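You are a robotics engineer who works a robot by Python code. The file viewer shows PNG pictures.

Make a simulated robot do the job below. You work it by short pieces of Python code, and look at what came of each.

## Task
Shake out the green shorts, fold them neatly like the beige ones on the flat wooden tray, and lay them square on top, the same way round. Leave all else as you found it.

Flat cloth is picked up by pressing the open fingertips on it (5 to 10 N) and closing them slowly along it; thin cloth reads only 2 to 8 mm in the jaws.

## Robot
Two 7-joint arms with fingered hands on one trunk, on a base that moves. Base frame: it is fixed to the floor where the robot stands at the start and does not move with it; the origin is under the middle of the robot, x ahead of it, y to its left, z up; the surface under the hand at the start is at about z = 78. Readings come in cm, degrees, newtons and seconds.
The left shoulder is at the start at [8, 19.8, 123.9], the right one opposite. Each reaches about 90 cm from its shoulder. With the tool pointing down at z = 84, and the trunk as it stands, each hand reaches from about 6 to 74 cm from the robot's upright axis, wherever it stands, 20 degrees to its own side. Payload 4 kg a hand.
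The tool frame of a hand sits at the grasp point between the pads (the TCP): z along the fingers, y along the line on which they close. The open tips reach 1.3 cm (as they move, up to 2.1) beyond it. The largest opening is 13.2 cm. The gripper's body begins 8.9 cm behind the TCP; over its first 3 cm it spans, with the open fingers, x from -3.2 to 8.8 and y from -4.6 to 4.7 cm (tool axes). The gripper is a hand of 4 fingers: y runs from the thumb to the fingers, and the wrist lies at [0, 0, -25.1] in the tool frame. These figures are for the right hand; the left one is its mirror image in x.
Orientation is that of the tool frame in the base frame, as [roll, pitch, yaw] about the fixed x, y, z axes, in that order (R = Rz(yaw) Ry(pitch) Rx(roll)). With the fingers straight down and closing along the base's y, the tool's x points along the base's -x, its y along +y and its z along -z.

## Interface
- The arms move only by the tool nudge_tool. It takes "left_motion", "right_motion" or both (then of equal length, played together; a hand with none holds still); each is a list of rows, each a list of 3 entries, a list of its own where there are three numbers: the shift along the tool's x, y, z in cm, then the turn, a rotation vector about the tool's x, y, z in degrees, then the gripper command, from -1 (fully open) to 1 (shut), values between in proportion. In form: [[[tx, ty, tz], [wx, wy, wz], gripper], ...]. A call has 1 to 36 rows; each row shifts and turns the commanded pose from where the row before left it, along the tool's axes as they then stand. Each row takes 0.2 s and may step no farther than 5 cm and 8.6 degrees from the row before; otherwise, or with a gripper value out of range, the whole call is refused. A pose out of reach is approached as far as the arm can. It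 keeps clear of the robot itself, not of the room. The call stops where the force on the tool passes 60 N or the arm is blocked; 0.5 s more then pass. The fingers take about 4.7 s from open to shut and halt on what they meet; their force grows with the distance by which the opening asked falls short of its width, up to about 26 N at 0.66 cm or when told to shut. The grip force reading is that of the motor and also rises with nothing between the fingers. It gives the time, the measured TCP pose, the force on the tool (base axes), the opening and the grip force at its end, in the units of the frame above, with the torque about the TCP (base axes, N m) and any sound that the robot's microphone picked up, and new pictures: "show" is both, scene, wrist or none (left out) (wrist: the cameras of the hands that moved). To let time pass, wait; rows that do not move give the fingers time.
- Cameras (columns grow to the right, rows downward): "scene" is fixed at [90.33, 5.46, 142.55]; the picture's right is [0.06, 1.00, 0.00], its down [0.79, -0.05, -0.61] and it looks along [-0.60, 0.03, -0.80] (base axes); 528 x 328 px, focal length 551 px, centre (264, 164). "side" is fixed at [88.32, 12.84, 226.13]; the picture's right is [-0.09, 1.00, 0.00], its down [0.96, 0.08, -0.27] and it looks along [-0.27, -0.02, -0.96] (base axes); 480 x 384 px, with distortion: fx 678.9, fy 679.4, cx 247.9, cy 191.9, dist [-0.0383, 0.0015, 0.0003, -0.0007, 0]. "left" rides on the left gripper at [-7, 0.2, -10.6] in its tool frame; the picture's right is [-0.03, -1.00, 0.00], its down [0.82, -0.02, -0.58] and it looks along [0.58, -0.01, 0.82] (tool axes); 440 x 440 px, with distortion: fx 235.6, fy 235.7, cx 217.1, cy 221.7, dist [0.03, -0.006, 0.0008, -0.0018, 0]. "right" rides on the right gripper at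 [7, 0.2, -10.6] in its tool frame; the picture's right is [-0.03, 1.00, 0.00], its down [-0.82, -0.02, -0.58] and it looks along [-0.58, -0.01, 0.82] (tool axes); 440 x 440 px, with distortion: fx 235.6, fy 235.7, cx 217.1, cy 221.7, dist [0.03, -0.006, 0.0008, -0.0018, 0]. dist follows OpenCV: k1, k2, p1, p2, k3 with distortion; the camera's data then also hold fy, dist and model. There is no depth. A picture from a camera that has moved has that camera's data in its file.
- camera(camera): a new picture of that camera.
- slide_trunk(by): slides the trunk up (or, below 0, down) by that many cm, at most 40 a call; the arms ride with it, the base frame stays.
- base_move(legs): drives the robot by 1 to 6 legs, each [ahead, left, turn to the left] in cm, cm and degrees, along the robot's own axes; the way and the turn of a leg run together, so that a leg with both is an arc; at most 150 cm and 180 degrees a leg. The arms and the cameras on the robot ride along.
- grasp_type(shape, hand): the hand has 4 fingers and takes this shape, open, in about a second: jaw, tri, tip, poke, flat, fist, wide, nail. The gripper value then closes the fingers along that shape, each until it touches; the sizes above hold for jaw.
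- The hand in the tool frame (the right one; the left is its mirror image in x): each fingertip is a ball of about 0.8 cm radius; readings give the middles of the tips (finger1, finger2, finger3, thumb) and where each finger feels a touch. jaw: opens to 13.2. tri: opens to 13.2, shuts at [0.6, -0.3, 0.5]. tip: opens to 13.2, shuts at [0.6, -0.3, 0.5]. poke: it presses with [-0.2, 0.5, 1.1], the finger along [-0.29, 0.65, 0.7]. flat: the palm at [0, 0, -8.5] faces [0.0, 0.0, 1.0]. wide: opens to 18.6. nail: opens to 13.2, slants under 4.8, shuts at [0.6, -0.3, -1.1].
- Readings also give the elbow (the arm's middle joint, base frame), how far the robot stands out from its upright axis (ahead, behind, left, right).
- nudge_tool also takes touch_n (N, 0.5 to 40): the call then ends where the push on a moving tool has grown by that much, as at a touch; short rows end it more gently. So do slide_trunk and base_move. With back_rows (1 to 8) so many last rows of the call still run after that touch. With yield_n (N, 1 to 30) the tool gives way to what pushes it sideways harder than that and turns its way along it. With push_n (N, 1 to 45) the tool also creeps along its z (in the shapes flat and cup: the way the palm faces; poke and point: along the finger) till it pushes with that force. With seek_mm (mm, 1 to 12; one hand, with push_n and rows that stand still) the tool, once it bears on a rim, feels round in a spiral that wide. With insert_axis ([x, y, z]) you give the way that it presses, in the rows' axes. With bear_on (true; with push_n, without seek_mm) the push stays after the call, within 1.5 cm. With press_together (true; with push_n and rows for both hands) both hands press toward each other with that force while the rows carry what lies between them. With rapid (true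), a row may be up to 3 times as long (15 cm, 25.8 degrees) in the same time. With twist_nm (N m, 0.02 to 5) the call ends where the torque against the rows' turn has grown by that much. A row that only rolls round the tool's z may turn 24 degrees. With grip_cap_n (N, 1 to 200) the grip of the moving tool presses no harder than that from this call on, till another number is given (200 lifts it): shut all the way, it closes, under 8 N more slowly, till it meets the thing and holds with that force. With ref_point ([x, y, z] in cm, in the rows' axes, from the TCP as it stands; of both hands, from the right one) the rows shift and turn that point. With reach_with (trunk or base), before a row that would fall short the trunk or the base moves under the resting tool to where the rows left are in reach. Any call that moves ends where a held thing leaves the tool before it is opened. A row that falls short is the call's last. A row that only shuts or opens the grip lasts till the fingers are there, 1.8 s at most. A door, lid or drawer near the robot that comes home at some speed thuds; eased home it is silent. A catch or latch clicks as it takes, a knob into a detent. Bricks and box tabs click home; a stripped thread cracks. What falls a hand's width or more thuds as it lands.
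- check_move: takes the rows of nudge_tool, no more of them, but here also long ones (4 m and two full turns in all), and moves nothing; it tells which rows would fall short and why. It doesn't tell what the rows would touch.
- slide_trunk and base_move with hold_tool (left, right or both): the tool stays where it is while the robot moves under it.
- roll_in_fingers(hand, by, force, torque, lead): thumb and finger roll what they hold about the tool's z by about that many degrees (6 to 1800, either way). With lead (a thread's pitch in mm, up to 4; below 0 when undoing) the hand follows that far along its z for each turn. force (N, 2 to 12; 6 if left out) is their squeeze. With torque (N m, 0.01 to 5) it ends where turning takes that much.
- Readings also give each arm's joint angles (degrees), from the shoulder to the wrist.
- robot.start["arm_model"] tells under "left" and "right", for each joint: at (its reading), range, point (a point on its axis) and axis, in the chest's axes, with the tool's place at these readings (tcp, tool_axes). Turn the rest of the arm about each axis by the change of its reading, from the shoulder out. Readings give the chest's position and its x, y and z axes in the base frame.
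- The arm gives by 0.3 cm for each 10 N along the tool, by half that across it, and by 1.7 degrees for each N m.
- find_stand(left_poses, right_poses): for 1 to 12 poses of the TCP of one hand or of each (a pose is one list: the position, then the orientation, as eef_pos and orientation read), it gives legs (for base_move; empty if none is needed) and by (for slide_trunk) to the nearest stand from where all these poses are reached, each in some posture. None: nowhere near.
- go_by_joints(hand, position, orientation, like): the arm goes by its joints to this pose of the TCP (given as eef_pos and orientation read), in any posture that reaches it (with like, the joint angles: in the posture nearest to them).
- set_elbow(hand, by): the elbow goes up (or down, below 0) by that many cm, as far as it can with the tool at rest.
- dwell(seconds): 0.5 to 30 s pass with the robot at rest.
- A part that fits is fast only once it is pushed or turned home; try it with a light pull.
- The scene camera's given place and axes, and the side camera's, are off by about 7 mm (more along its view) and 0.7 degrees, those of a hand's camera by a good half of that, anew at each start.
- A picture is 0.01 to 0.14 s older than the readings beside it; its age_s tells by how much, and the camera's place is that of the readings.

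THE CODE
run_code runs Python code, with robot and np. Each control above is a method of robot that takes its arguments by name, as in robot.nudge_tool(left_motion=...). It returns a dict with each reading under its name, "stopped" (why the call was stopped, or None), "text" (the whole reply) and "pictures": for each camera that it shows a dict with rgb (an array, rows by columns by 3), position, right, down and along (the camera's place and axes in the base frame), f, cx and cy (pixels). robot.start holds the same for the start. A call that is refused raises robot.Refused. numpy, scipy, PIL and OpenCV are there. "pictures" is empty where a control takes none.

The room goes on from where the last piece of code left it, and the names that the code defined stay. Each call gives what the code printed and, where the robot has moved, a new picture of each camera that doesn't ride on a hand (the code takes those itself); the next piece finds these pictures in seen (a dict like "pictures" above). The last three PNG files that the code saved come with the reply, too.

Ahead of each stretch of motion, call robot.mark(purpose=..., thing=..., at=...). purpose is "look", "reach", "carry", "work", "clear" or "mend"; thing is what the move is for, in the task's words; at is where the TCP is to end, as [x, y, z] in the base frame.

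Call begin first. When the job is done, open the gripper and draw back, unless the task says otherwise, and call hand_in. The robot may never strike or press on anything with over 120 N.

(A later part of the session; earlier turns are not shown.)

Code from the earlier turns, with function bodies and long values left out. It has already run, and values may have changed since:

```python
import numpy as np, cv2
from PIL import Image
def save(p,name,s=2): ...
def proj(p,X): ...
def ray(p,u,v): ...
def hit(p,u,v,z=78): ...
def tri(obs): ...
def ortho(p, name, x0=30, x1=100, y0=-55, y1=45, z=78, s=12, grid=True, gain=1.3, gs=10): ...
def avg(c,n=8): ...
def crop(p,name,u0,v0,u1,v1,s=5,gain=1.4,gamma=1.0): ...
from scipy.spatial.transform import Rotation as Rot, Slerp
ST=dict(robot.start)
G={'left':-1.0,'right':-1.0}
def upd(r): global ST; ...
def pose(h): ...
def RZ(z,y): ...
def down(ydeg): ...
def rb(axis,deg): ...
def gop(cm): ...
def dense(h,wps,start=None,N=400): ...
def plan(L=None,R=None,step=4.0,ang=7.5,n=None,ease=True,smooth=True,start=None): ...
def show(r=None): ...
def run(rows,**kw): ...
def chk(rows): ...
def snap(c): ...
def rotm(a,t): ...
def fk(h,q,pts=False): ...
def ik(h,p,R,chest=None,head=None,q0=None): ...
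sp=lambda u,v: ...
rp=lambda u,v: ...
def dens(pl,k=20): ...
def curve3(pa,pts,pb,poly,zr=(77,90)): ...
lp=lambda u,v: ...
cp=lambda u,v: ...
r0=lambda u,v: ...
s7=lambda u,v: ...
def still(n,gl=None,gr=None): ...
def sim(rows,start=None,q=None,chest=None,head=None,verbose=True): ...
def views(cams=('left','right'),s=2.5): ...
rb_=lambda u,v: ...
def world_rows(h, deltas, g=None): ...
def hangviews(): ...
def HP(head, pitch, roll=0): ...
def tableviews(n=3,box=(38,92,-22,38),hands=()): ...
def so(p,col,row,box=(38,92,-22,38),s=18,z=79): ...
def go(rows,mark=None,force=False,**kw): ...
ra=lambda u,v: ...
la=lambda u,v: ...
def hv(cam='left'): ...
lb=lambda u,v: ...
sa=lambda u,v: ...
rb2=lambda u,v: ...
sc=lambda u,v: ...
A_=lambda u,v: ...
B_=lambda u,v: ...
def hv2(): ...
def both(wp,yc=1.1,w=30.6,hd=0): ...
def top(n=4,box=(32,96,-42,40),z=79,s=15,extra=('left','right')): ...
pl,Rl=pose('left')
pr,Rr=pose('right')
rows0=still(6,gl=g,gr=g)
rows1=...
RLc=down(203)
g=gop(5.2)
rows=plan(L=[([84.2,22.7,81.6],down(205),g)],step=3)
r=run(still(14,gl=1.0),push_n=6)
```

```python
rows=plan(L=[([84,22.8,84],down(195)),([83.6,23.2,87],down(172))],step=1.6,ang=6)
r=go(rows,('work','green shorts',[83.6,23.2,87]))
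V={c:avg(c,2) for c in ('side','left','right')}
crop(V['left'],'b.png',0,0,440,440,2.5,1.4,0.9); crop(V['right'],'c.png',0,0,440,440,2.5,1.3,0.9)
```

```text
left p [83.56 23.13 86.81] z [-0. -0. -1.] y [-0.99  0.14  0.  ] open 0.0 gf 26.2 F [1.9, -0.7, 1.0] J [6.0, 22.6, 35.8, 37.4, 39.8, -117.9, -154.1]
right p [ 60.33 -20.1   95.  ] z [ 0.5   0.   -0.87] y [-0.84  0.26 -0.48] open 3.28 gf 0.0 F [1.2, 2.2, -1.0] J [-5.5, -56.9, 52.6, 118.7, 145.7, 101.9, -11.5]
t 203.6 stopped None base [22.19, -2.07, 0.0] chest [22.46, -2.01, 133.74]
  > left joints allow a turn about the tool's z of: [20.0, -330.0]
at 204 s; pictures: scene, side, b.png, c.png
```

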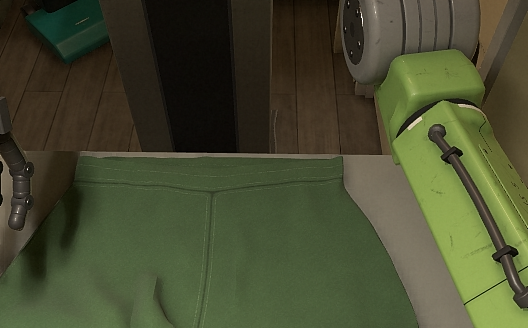

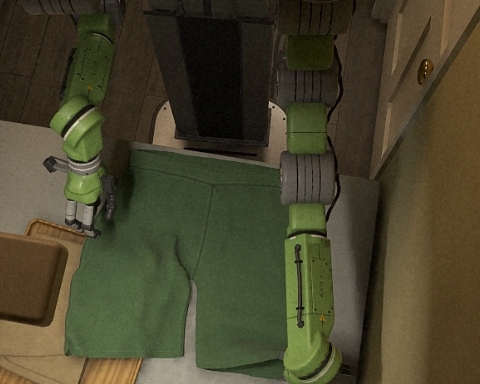

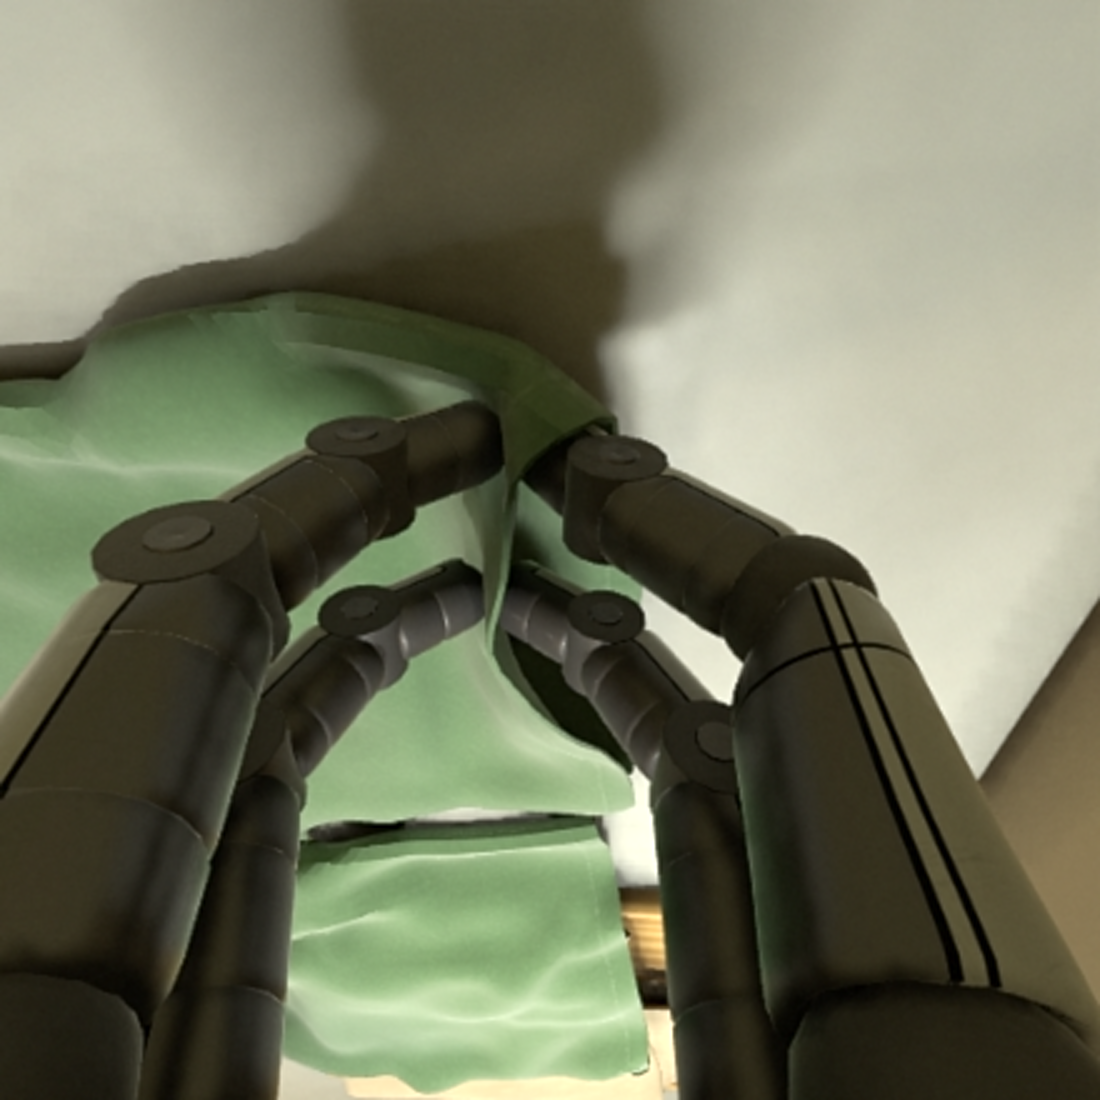

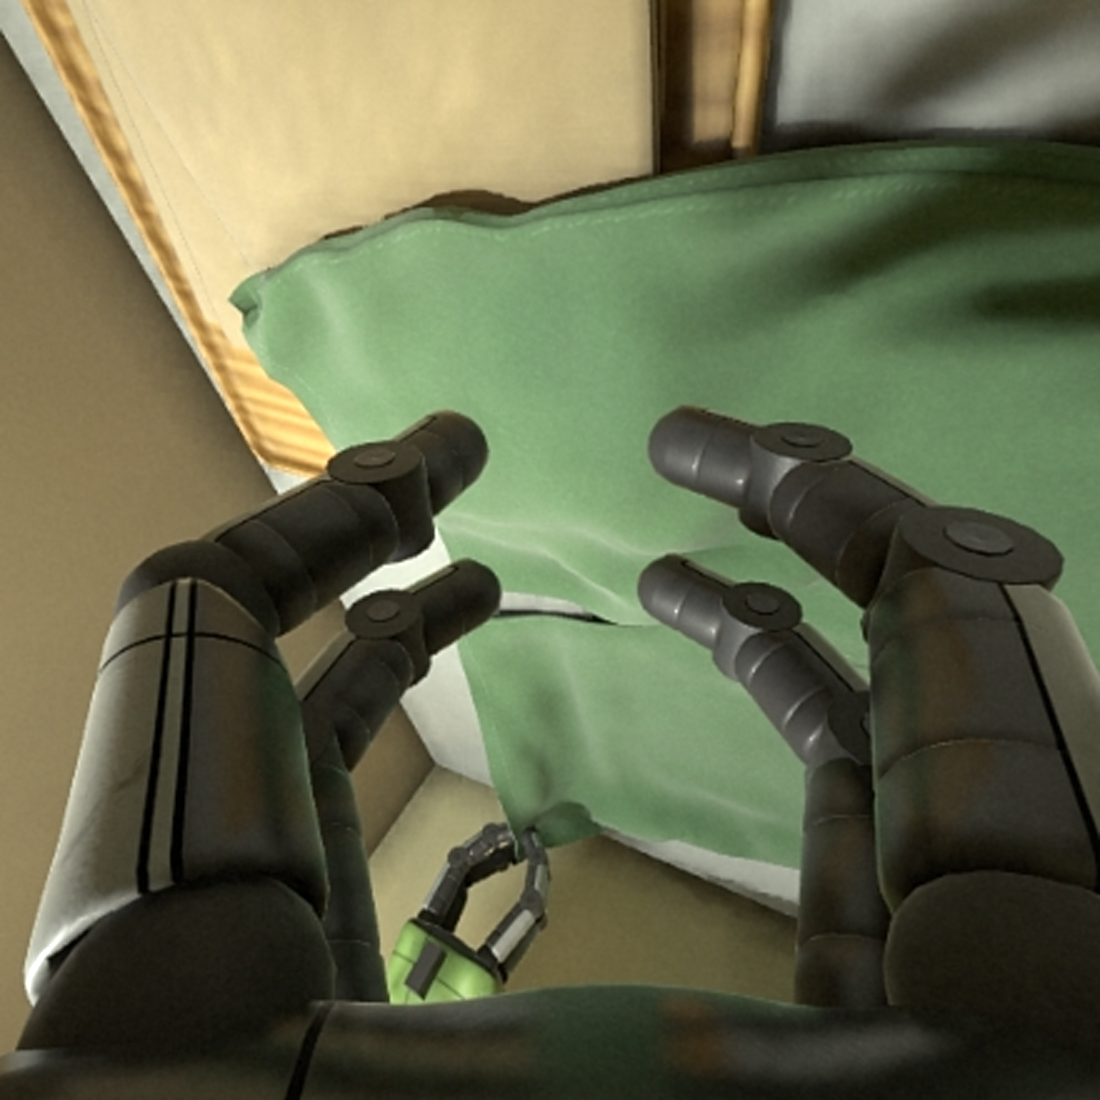

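```python
rows=plan(L=[([85,24.4,84],down(174)),([85.6,24.5,80.7],down(177))],step=1.6,ang=6)
g=gop(3.5)
rows['left_motion']+=still(7,gl=g)['left_motion']
r=go(rows,('work','green shorts',[85.6,24.5,80.7]))
rows=plan(L=[([87,24.5,83],None),([85,23.5,91],down(195))],step=2.5)
r=go(rows,('clear','green shorts',[85,23.5,91]))
V={c:avg(c,2) for c in ('left',)}
crop(V['left'],'b.png',0,0,440,440,2.5,1.4,0.9)
ortho(V['left'],'a.png',60,98,-4,38,z=78.7,s=24,gain=1.4,gs=2)
```

```text
left p [85.64 24.55 80.77] z [ 0. -0. -1.] y [-1.    0.06 -0.  ] open 3.47 gf 0.0 F [0.5, -0.9, 0.7] J [7.2, 36.6, 17.7, 28.6, 30.6, -99.5, -159.8]
right p [ 60.32 -20.1   95.  ] z [ 0.5   0.   -0.87] y [-0.84  0.26 -0.48] open 3.28 gf 0.1 F [1.4, 2.1, -1.1] J [-5.5, -57.0, 52.5, 118.8, 145.7, 101.9, -11.5]
t 206.9 stopped None base [22.2, -2.07, 0.0] chest [22.47, -2.01, 133.74]
  > left joints allow a turn about the tool's z of: [10.0, -330.0]
left p [84.93 23.47 91.01] z [ 0.01  0.   -1.  ] y [-0.96 -0.26 -0.01] open 3.47 gf 0.0 F [0.6, 0.2, -1.8] J [6.0, 24.7, 42.7, 31.0, 41.4, -121.2, -129.1]
right p [ 60.32 -20.1   95.  ] z [ 0.5   0.   -0.87] y [-0.84  0.26 -0.48] open 3.28 gf 0.1 F [1.6, 2.0, -0.9] J [-5.5, -56.9, 52.6, 118.7, 145.7, 101.9, -11.5]
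t 208.6 stopped None base [22.19, -2.07, 0.0] chest [22.45, -2.01, 133.74]
  > left joints allow a turn about the tool's z of: [50.0, -310.0]
at 209 s; pictures: scene, side, b.png, a.png
```

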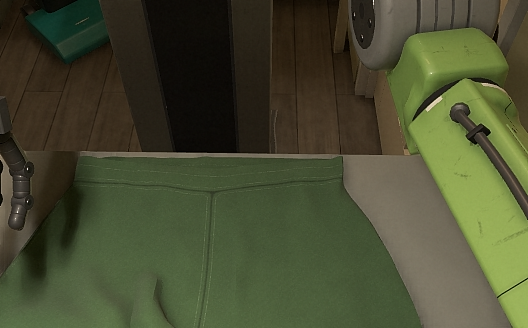

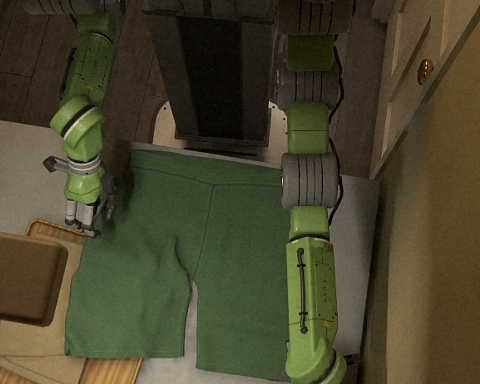

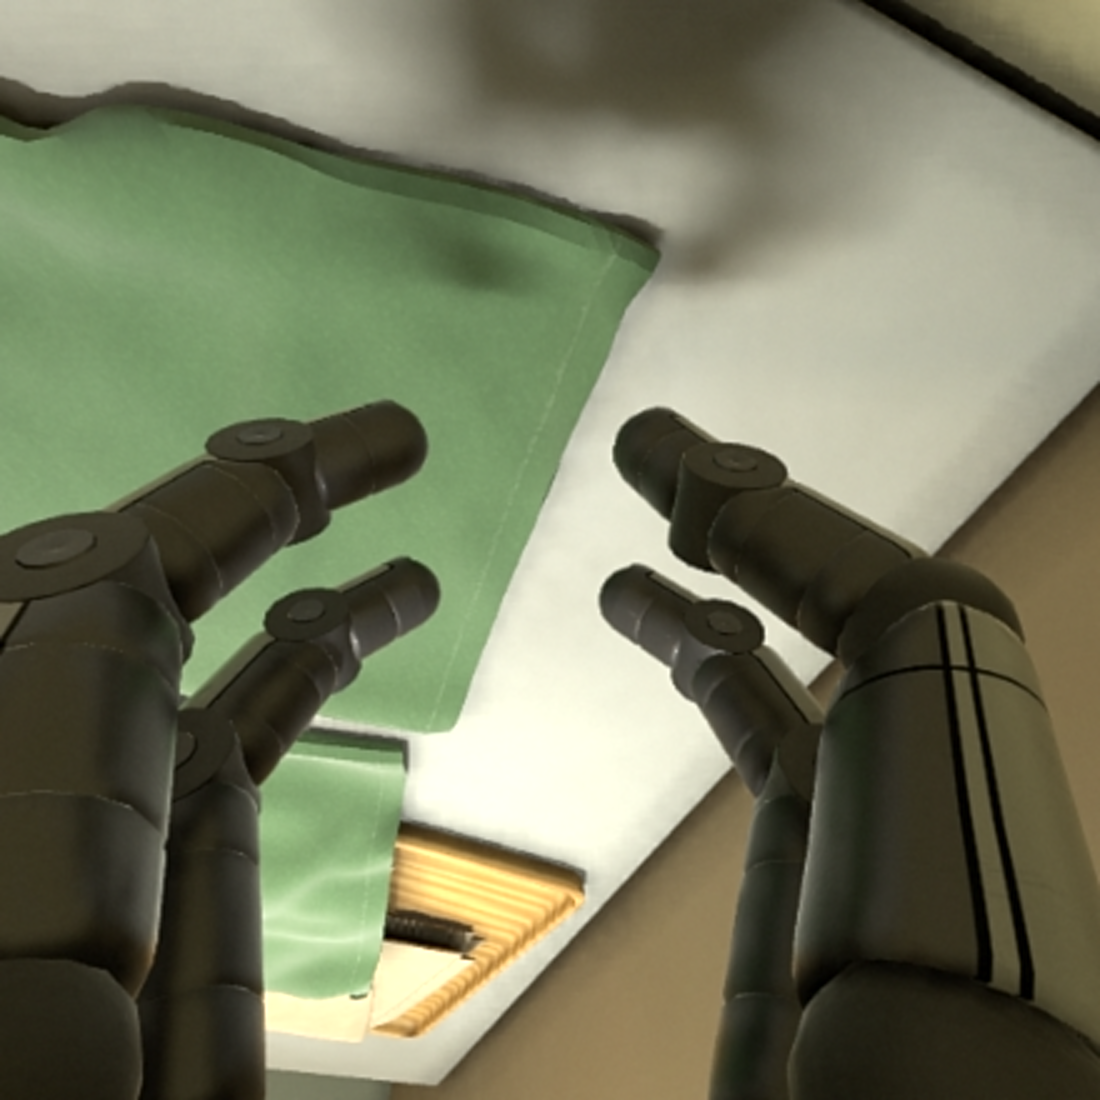

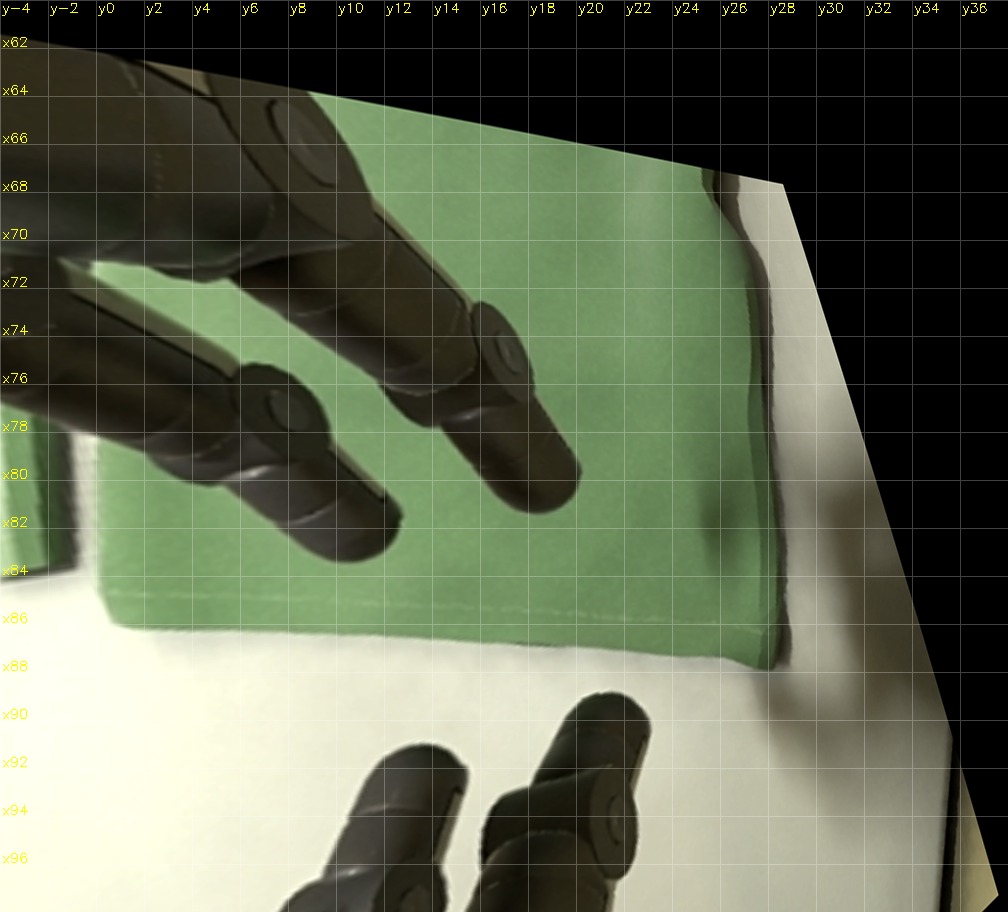

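```python
def rel(base,p,R):
    # pose (p,R) wanted with the base at `base`, told for the base where it is now
    b0=ST['robot x, y, heading']; d=b0[2]-base[2]; C=rb([0,0,1],d) if abs(d)>1e-6 else Rot.identity()
    q=C.apply(np.array([p[0]-base[0],p[1]-base[1],p[2]]))+[b0[0],b0[1],0]
    return q,C*R
def rw(base,wps): return [rel(base,w[0],w[1])+tuple(w[2:]) for w in wps]
for B in [(22,-24,33),(18,-24,33),(16,-22,30)]:
    dy=22
    L=rw(B,[([42.4,-17.2,91],down(270)),([42.4,-17.2,80],down(270)),([42.8,-9.5,92.5],down(270)),([43.6,18-dy,81],rb([1,0,0],-15)*down(270))])
    R=rw(B,[([82.3,-24.5,93],down(90)),([82.3,-24.5,83.5],down(90)),([82.8,-9,102.5],down(90)),([83.8,26.3-dy,81],down(90))])
    rows=plan(L=L,R=R,step=4.9,ang=8.4,ease=False)
    print(B,len(rows['left_motion']),robot.check_move(**{k:v[:36] for k,v in rows.items()})['text'][:600])
```

```text
(22, -24, 33) 42 every row is in reach
left fingertips at the last pose, as now bent (base frame): [[45.8, -1.0, 91.4], [48.8, -3.0, 91.4], [51.6, 1.3, 91.0], [48.5, 3.4, 90.9]]
right fingertips at the last pose, as now bent (base frame): [[83.5, -16.3, 100.2], [86.6, -18.3, 100.2], [83.9, -22.3, 100.2], [80.9, -20.4, 100.2]]
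(18, -24, 33) 42 every row is in reach
left fingertips at the last pose, as now bent (base frame): [[49.1, -3.2, 91.4], [52.1, -5.2, 91.3], [55.0, -0.8, 90.9], [51.9, 1.2, 90.8]]
right fingertips at the last pose, as now bent (base frame): [[86.9, -18.5, 100.2], [89.9, -20.5, 100.2], [87.3, -24.5, 100.2], [84.3, -22.5, 100.2]]
(16, -22, 30) 42 every row is in reach
left fingertips at the last pose, as now bent (base frame): [[49.9, -4.5, 91.3], [53.0, -6.3, 91.3], [55.6, -1.8, 90.9], [52.4, 0.0, 90.8]]
right fingertips at the last pose, as now bent (base frame): [[88.5, -17.7, 100.0], [91.6, -19.5, 100.0], [89.2, -23.7, 100.0], [86.1, -21.9, 100.0]]
at 209 s; pictures: scene, side
```

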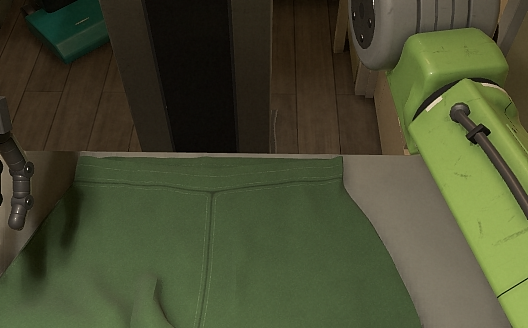

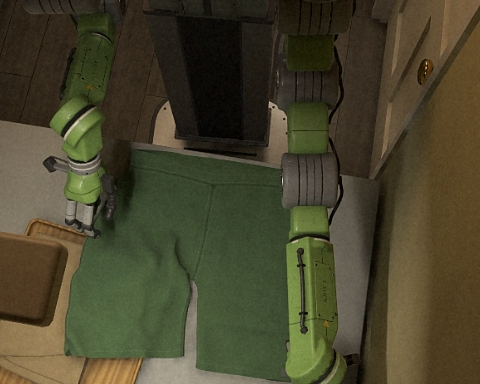

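```python
def longrows(h,wps):
    p,R=pose(h); rows=[]
    for w in wps:
        rows.append([R.inv().apply(np.array(w[0],float)-p).tolist(),np.degrees((R.inv()*w[1]).as_rotvec()).tolist(),G[h]]); p,R=np.array(w[0],float),w[1]
    return rows
def lchk(L=None,R=None):
    kw={}
    if L: kw['left_motion']=longrows('left',L)
    if R: kw['right_motion']=longrows('right',R)
    t=robot.check_move(**kw)['text']; return '\n'.join(l for l in t.split('\n') if 'fingertips at' not in l)
for B,dy in [((22,-24,33),22),((24,-22,33),22),((24,-21,36),22)]:
    L=rw(B,[([42.4,-17.2,91],down(270)),([42.4,-17.2,80],down(270)),([42.8,-9.5,92.5],down(270)),([43.6,18-dy,81],rb([1,0,0],-15)*down(270))])
    R=rw(B,[([82.3,-24.5,93],down(90)),([82.3,-24.5,83.5],down(90)),([82.8,-9,102.5],down(90)),([83.8,26.3-dy,81],down(90))])
    print(B,lchk(L,R))
```

```text
(22, -24, 33) right hand would fall short: row 4 (row 4: the arm is stretched; short by 1.7 cm and 0.0 degrees; the last pose is in reach with the trunk moved by -5.0 cm; with reach_with the robot looks for a place from which the rows are in reach)
(24, -22, 33) every row is in reach
(24, -21, 36) every row is in reach
at 209 s; pictures: scene, side
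```

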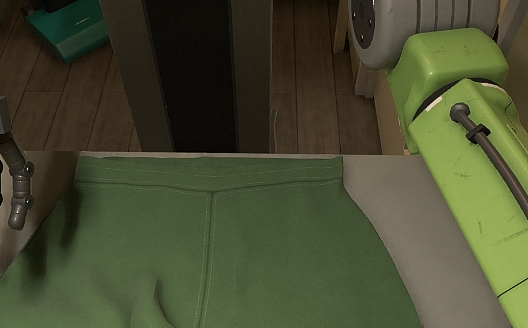

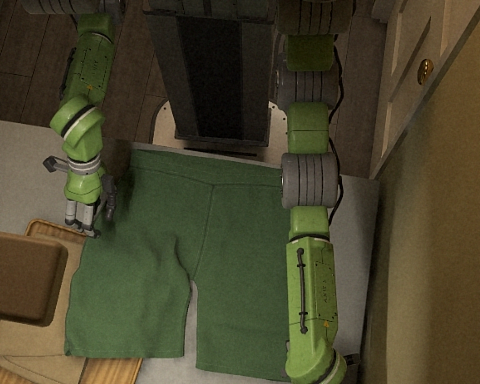

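```python
def leg_to(B):
    b=ST['robot x, y, heading']; th=B[2]-b[2]; a=np.radians(b[2]+th/2)
    d=np.array([B[0]-b[0],B[1]-b[1]]); v=np.array([[np.cos(a),np.sin(a)],[-np.sin(a),np.cos(a)]])@d/np.sinc(th/360)
    return [float(v[0]),float(v[1]),float(th)]
B=(24,-21,36)
rows=plan(L=rw(B,[([42.4,-17.2,91],down(270),gop(5.6))]),R=rw(B,[([82.3,-24.5,93],down(90),gop(5.6))]),step=4.4,ang=8)
r=go(rows,('reach','green shorts',[82.3,-24.5,93]))
if r:
    print(leg_to(B)); r=upd(robot.base_move(legs=[leg_to(B)])); show(r)
    V={c:avg(c,3) for c in ('side','scene','left','right')}
    ortho(V['side'],'a.png',32,96,-42,40,z=79,s=15,gain=1.6,gs=5)
    a=ortho(V['left'],None,32,56,-30,-6,z=79,s=30,gain=1.4,gs=2); b=ortho(V['right'],None,70,94,-38,-14,z=82.4,s=30,gain=1.2,gs=2)
    Image.fromarray(np.hstack([a,b])).save('b.png')
```

```text
left p [39.4  -9.92 91.18] z [-0. -0. -1.] y [-0.59 -0.81  0.01] open 5.53 gf 0.0 F [1.2, -1.1, 0.1] J [-71.5, -51.7, 83.4, 75.3, 51.4, -136.1, -3.2]
right p [ 67.31 -39.24  92.95] z [-0.  0. -1.] y [0.59 0.81 0.  ] open 5.55 gf 0.0 F [1.4, -0.1, -1.7] J [25.1, -10.7, 58.7, 66.9, 115.1, 153.9, 35.9]
t 212.8 stopped None base [22.19, -2.07, 0.0] chest [22.38, -2.15, 133.68]
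  > left joints allow a turn about the tool's z of: [190.0, -180.0]
  > right joints allow a turn about the tool's z of: [140.0, -230.0]
[-4.196977026971491, -18.871719656248153, 36.0]
left p [ 42.42 -17.04  91.13] z [-0.   -0.01 -1.  ] y [ 0.01 -1.    0.01] open 5.53 gf 0.0 F [1.9, 0.6, -0.2] J [-71.5, -51.9, 83.3, 75.5, 51.3, -136.0, -3.3]
right p [ 82.38 -24.22  93.01] z [ 0.  0. -1.] y [-0.  1.  0.] open 5.55 gf 0.0 F [2.1, 0.9, -1.4] J [25.2, -10.9, 58.3, 67.6, 115.4, 153.4, 36.2]
t 215.1 stopped None base [24.25, -21.23, 36.0] chest [24.13, -20.83, 133.68]
at 215 s; pictures: scene, side, a.png, b.png
```

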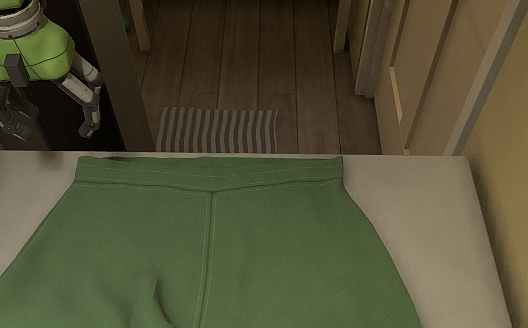

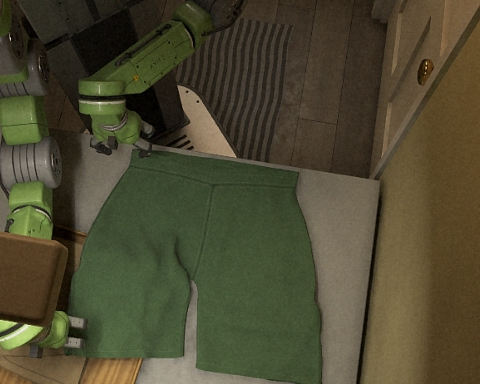

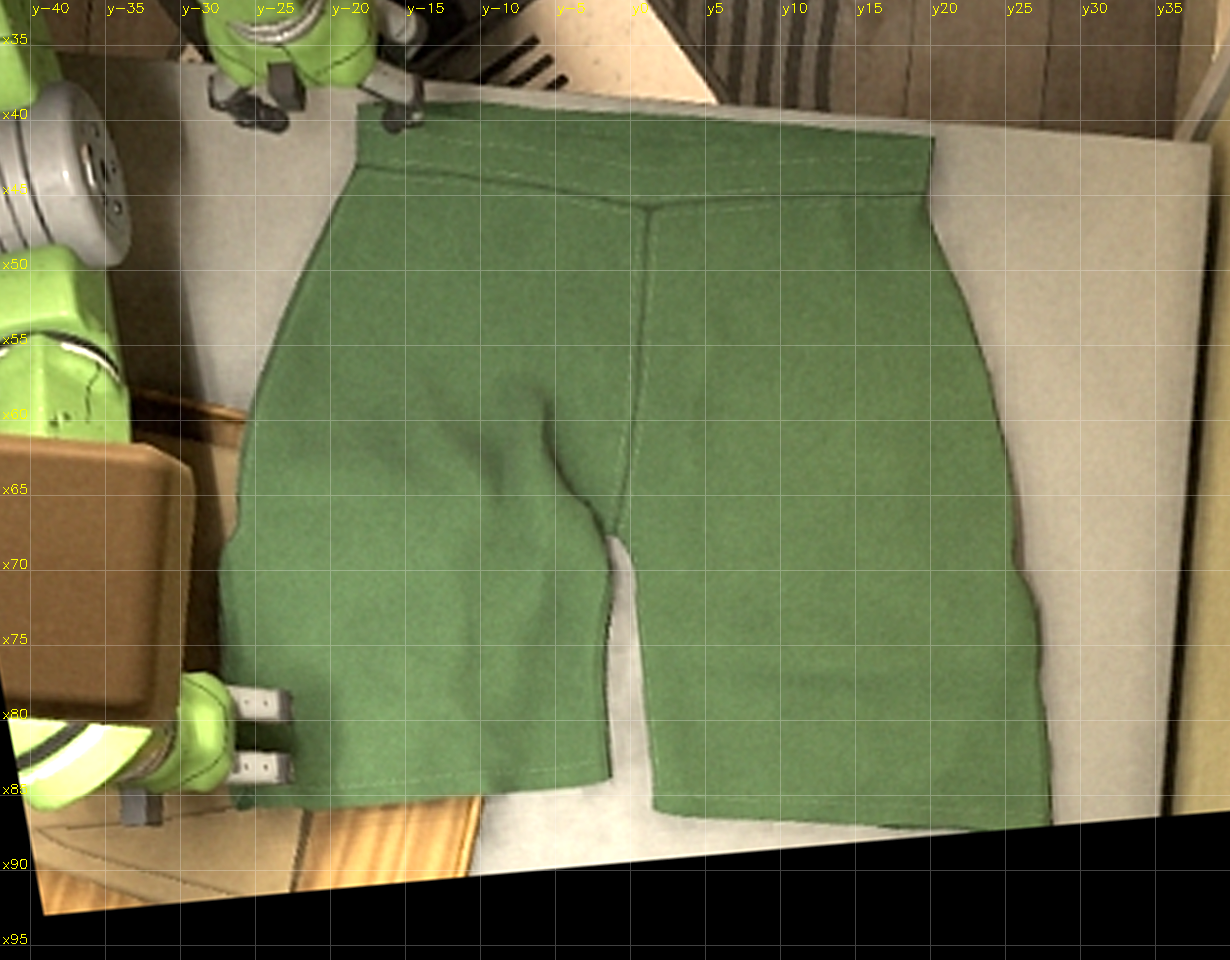

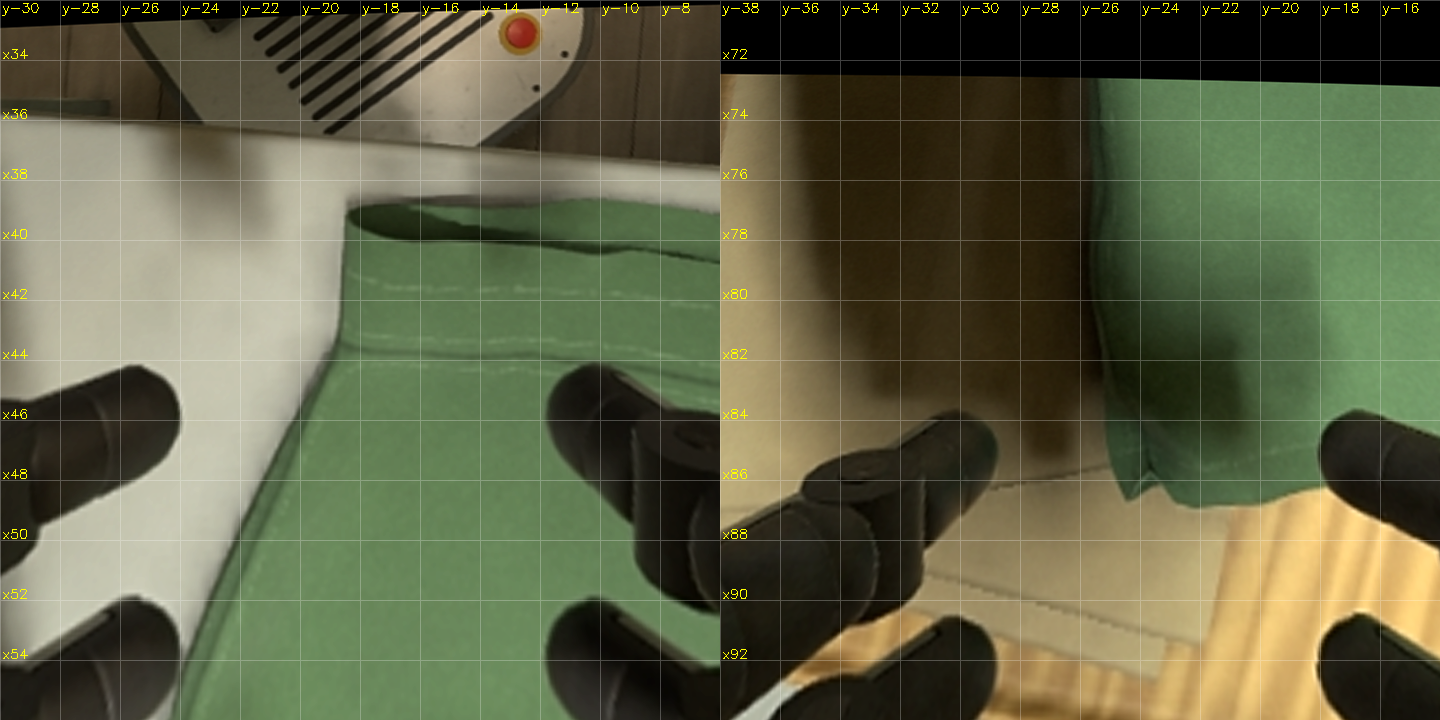

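```python
g=gop(5.6)
rows=plan(L=[([42.3,-17.7,81.0],down(270),g)],R=[([82.4,-24.8,84.9],down(90),g)],step=3)
r=go(rows,('reach','green shorts',[42.3,-17.7,79.8]))
r=run({'right_motion':[[[0,0,0.4],[0,0,0],g]]*8},touch_n=5); print(pose('right')[0],r['stopped'],r['right_wrist_force'])
r=run({'left_motion':[[[0,0,0.4],[0,0,0],g]]*6},touch_n=5); print(pose('left')[0],r['stopped'],r['left_wrist_force'])
a=[snap('left'),snap('right')]
r=run(still(14,gl=1.0,gr=1.0),push_n=6); show(r)
b=[snap('left'),snap('right')]
crop({'rgb':np.hstack([a[0]['rgb'],a[1]['rgb']])},'a.png',0,0,880,440,1.7,1.6,0.8)
crop({'rgb':np.hstack([b[0]['rgb'][90:330,100:340],b[1]['rgb'][90:330,100:340]])},'b.png',0,0,480,240,3.2,1.8,0.75)
```

```text
left p [ 42.35 -17.8   81.03] z [ 0. -0. -1.] y [ 0. -1.  0.] open 5.53 gf 0.0 F [0.2, -1.1, 2.3] J [-72.9, -42.8, 65.4, 72.1, 38.8, -116.1, -14.4]
right p [ 82.41 -24.87  84.89] z [ 0.  0. -1.] y [-0.  1.  0.] open 5.55 gf 0.0 F [1.9, 1.3, 0.0] J [25.9, -5.9, 38.9, 73.7, 129.6, 135.2, 49.7]
t 217.0 stopped None base [24.26, -21.26, 36.0] chest [24.25, -21.02, 133.68]
  > left joints allow a turn about the tool's z of: [160.0, -190.0]
  > right joints allow a turn about the tool's z of: [130.0, -230.0]
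[ 82.41 -24.81  83.37] stopped in row 7 (right hand): the force on the tool changed by as much as was asked; the commanded pose now lies on the row's line, as far along as the tool got [1.2, -0.2, 0.5]
[ 42.35 -17.8   79.69] stopped in row 6 (left hand): the force on the tool changed by as much as was asked; the commanded pose now lies on the row's line, as far along as the tool got [-0.9, -0.4, 3.7]
left p [ 42.32 -17.79  79.82] z [ 0. -0. -1.] y [ 0. -1.  0.] open 0.0 gf 25.7 F [0.3, 1.4, 5.8] J [-72.9, -41.6, 63.6, 71.1, 37.5, -113.8, -15.7]
right p [ 82.55 -24.79  83.31] z [ 0.01  0.01 -1.  ] y [-0.    1.    0.01] open 0.0 gf 26.1 F [2.2, 0.5, 7.5] J [25.9, -4.8, 35.5, 73.7, 132.8, 130.7, 52.8]
t 226.4 stopped None base [24.26, -21.26, 36.0] chest [24.13, -21.0, 133.69]
  > left joints allow a turn about the tool's z of: [160.0, -190.0]
  > right joints allow a turn about the tool's z of: [120.0, -230.0]
at 226 s; pictures: scene, side, a.png, b.png
```

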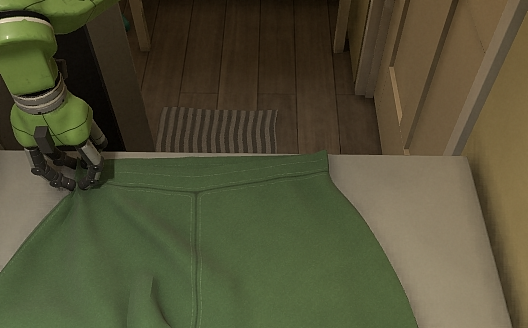

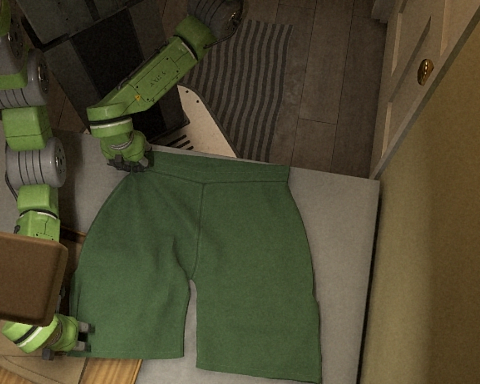

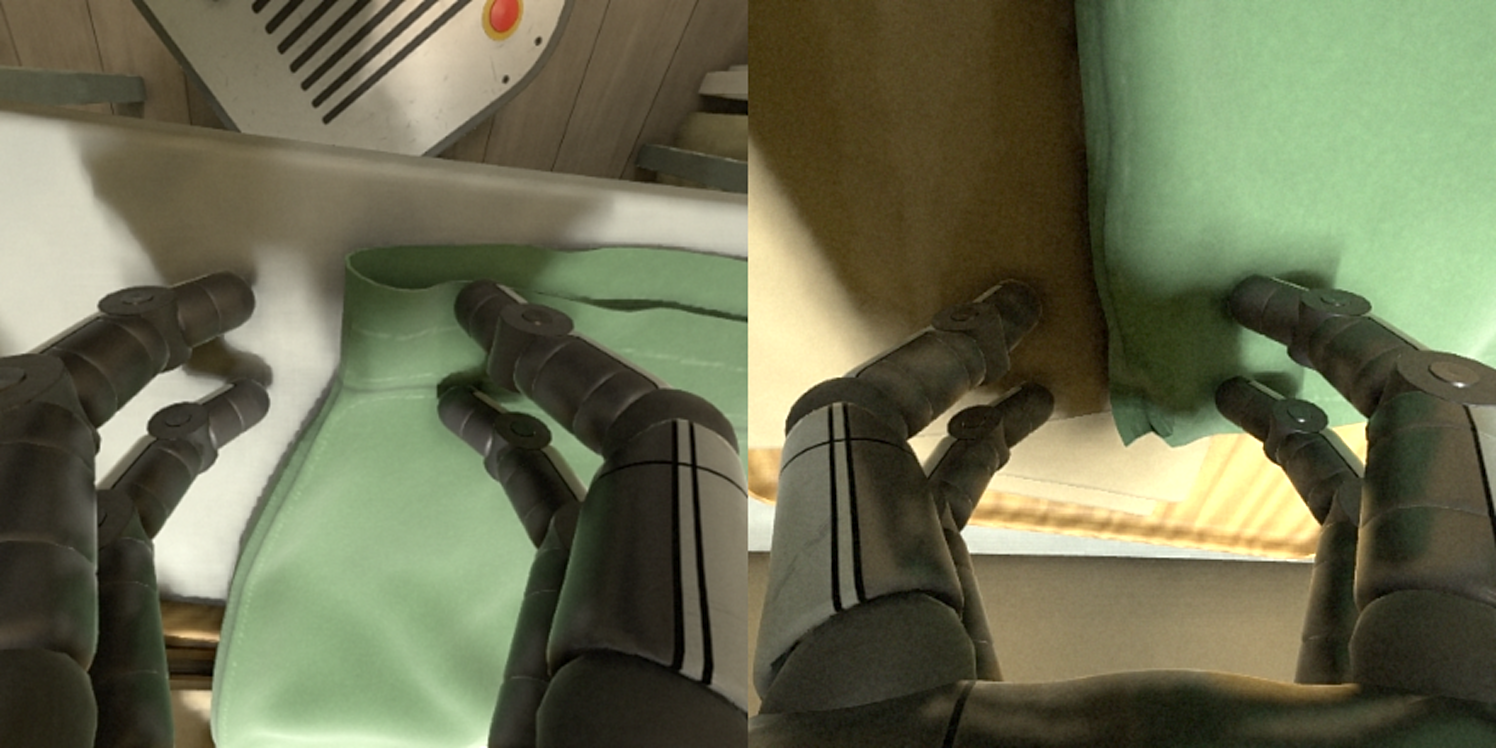

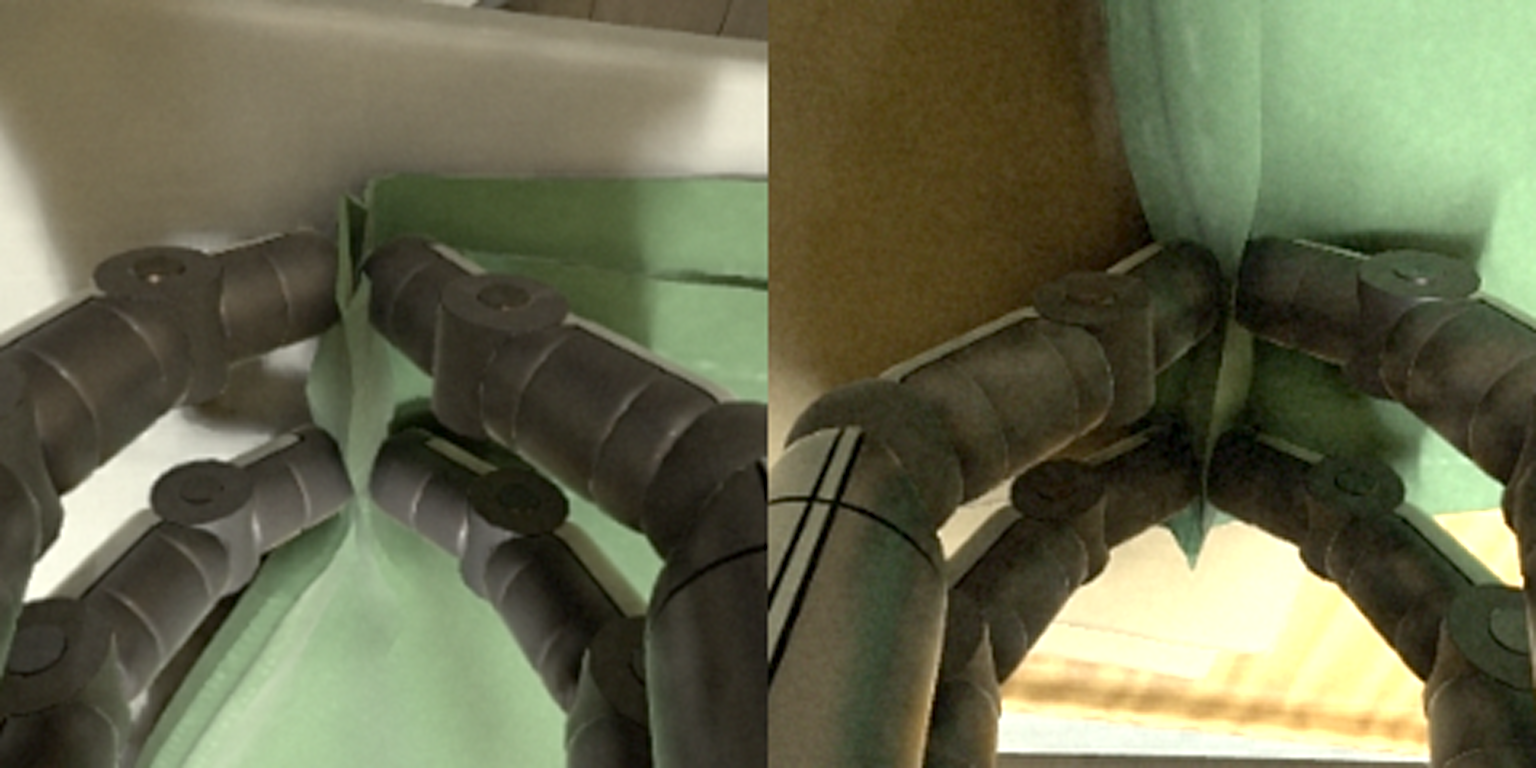

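```python
Sf=avg('side',3); ortho(Sf,'a.png',32,96,-42,40,z=79,s=15,gain=1.6,gs=5)
rows=plan(L=[([42.3,-16.2,85.5],down(270)),([42.3,-10,92.5],down(270))],R=[([82.5,-21.5,93],down(90)),([82.7,-9.5,103],down(90))],step=2.6)
r=go(rows,('work','green shorts',[82.7,-9.5,103]))
if r:
    V={c:avg(c,2) for c in ('side','scene','left','right')}
    crop({'rgb':np.hstack([V['left']['rgb'],V['right']['rgb']])},'b.png',0,0,880,440,1.7,1.6,0.8)
    crop(V['side'],'c.png',0,80,400,384,3,1.8,0.9)
```

```text
left p [ 42.31 -10.01  92.32] z [ 0. -0. -1.] y [ 0. -1.  0.] open 0.0 gf 25.8 F [0.6, 0.2, 0.3] J [-58.7, -59.0, 80.8, 87.6, 54.4, -140.5, -12.9]
right p [ 82.75  -9.53 102.55] z [-0.01  0.   -1.  ] y [-0.  1.  0.] open 0.0 gf 26.2 F [2.0, 1.9, -2.0] J [7.1, 2.1, 74.6, 41.5, 105.1, 164.9, 43.9]
t 230.0 stopped None base [24.26, -21.26, 36.0] chest [24.25, -20.94, 133.67]
  > left joints allow a turn about the tool's z of: [170.0, -190.0]
  > right joints allow a turn about the tool's z of: [120.0, -230.0]
at 230 s; pictures: scene, side, a.png, b.png, c.png
```

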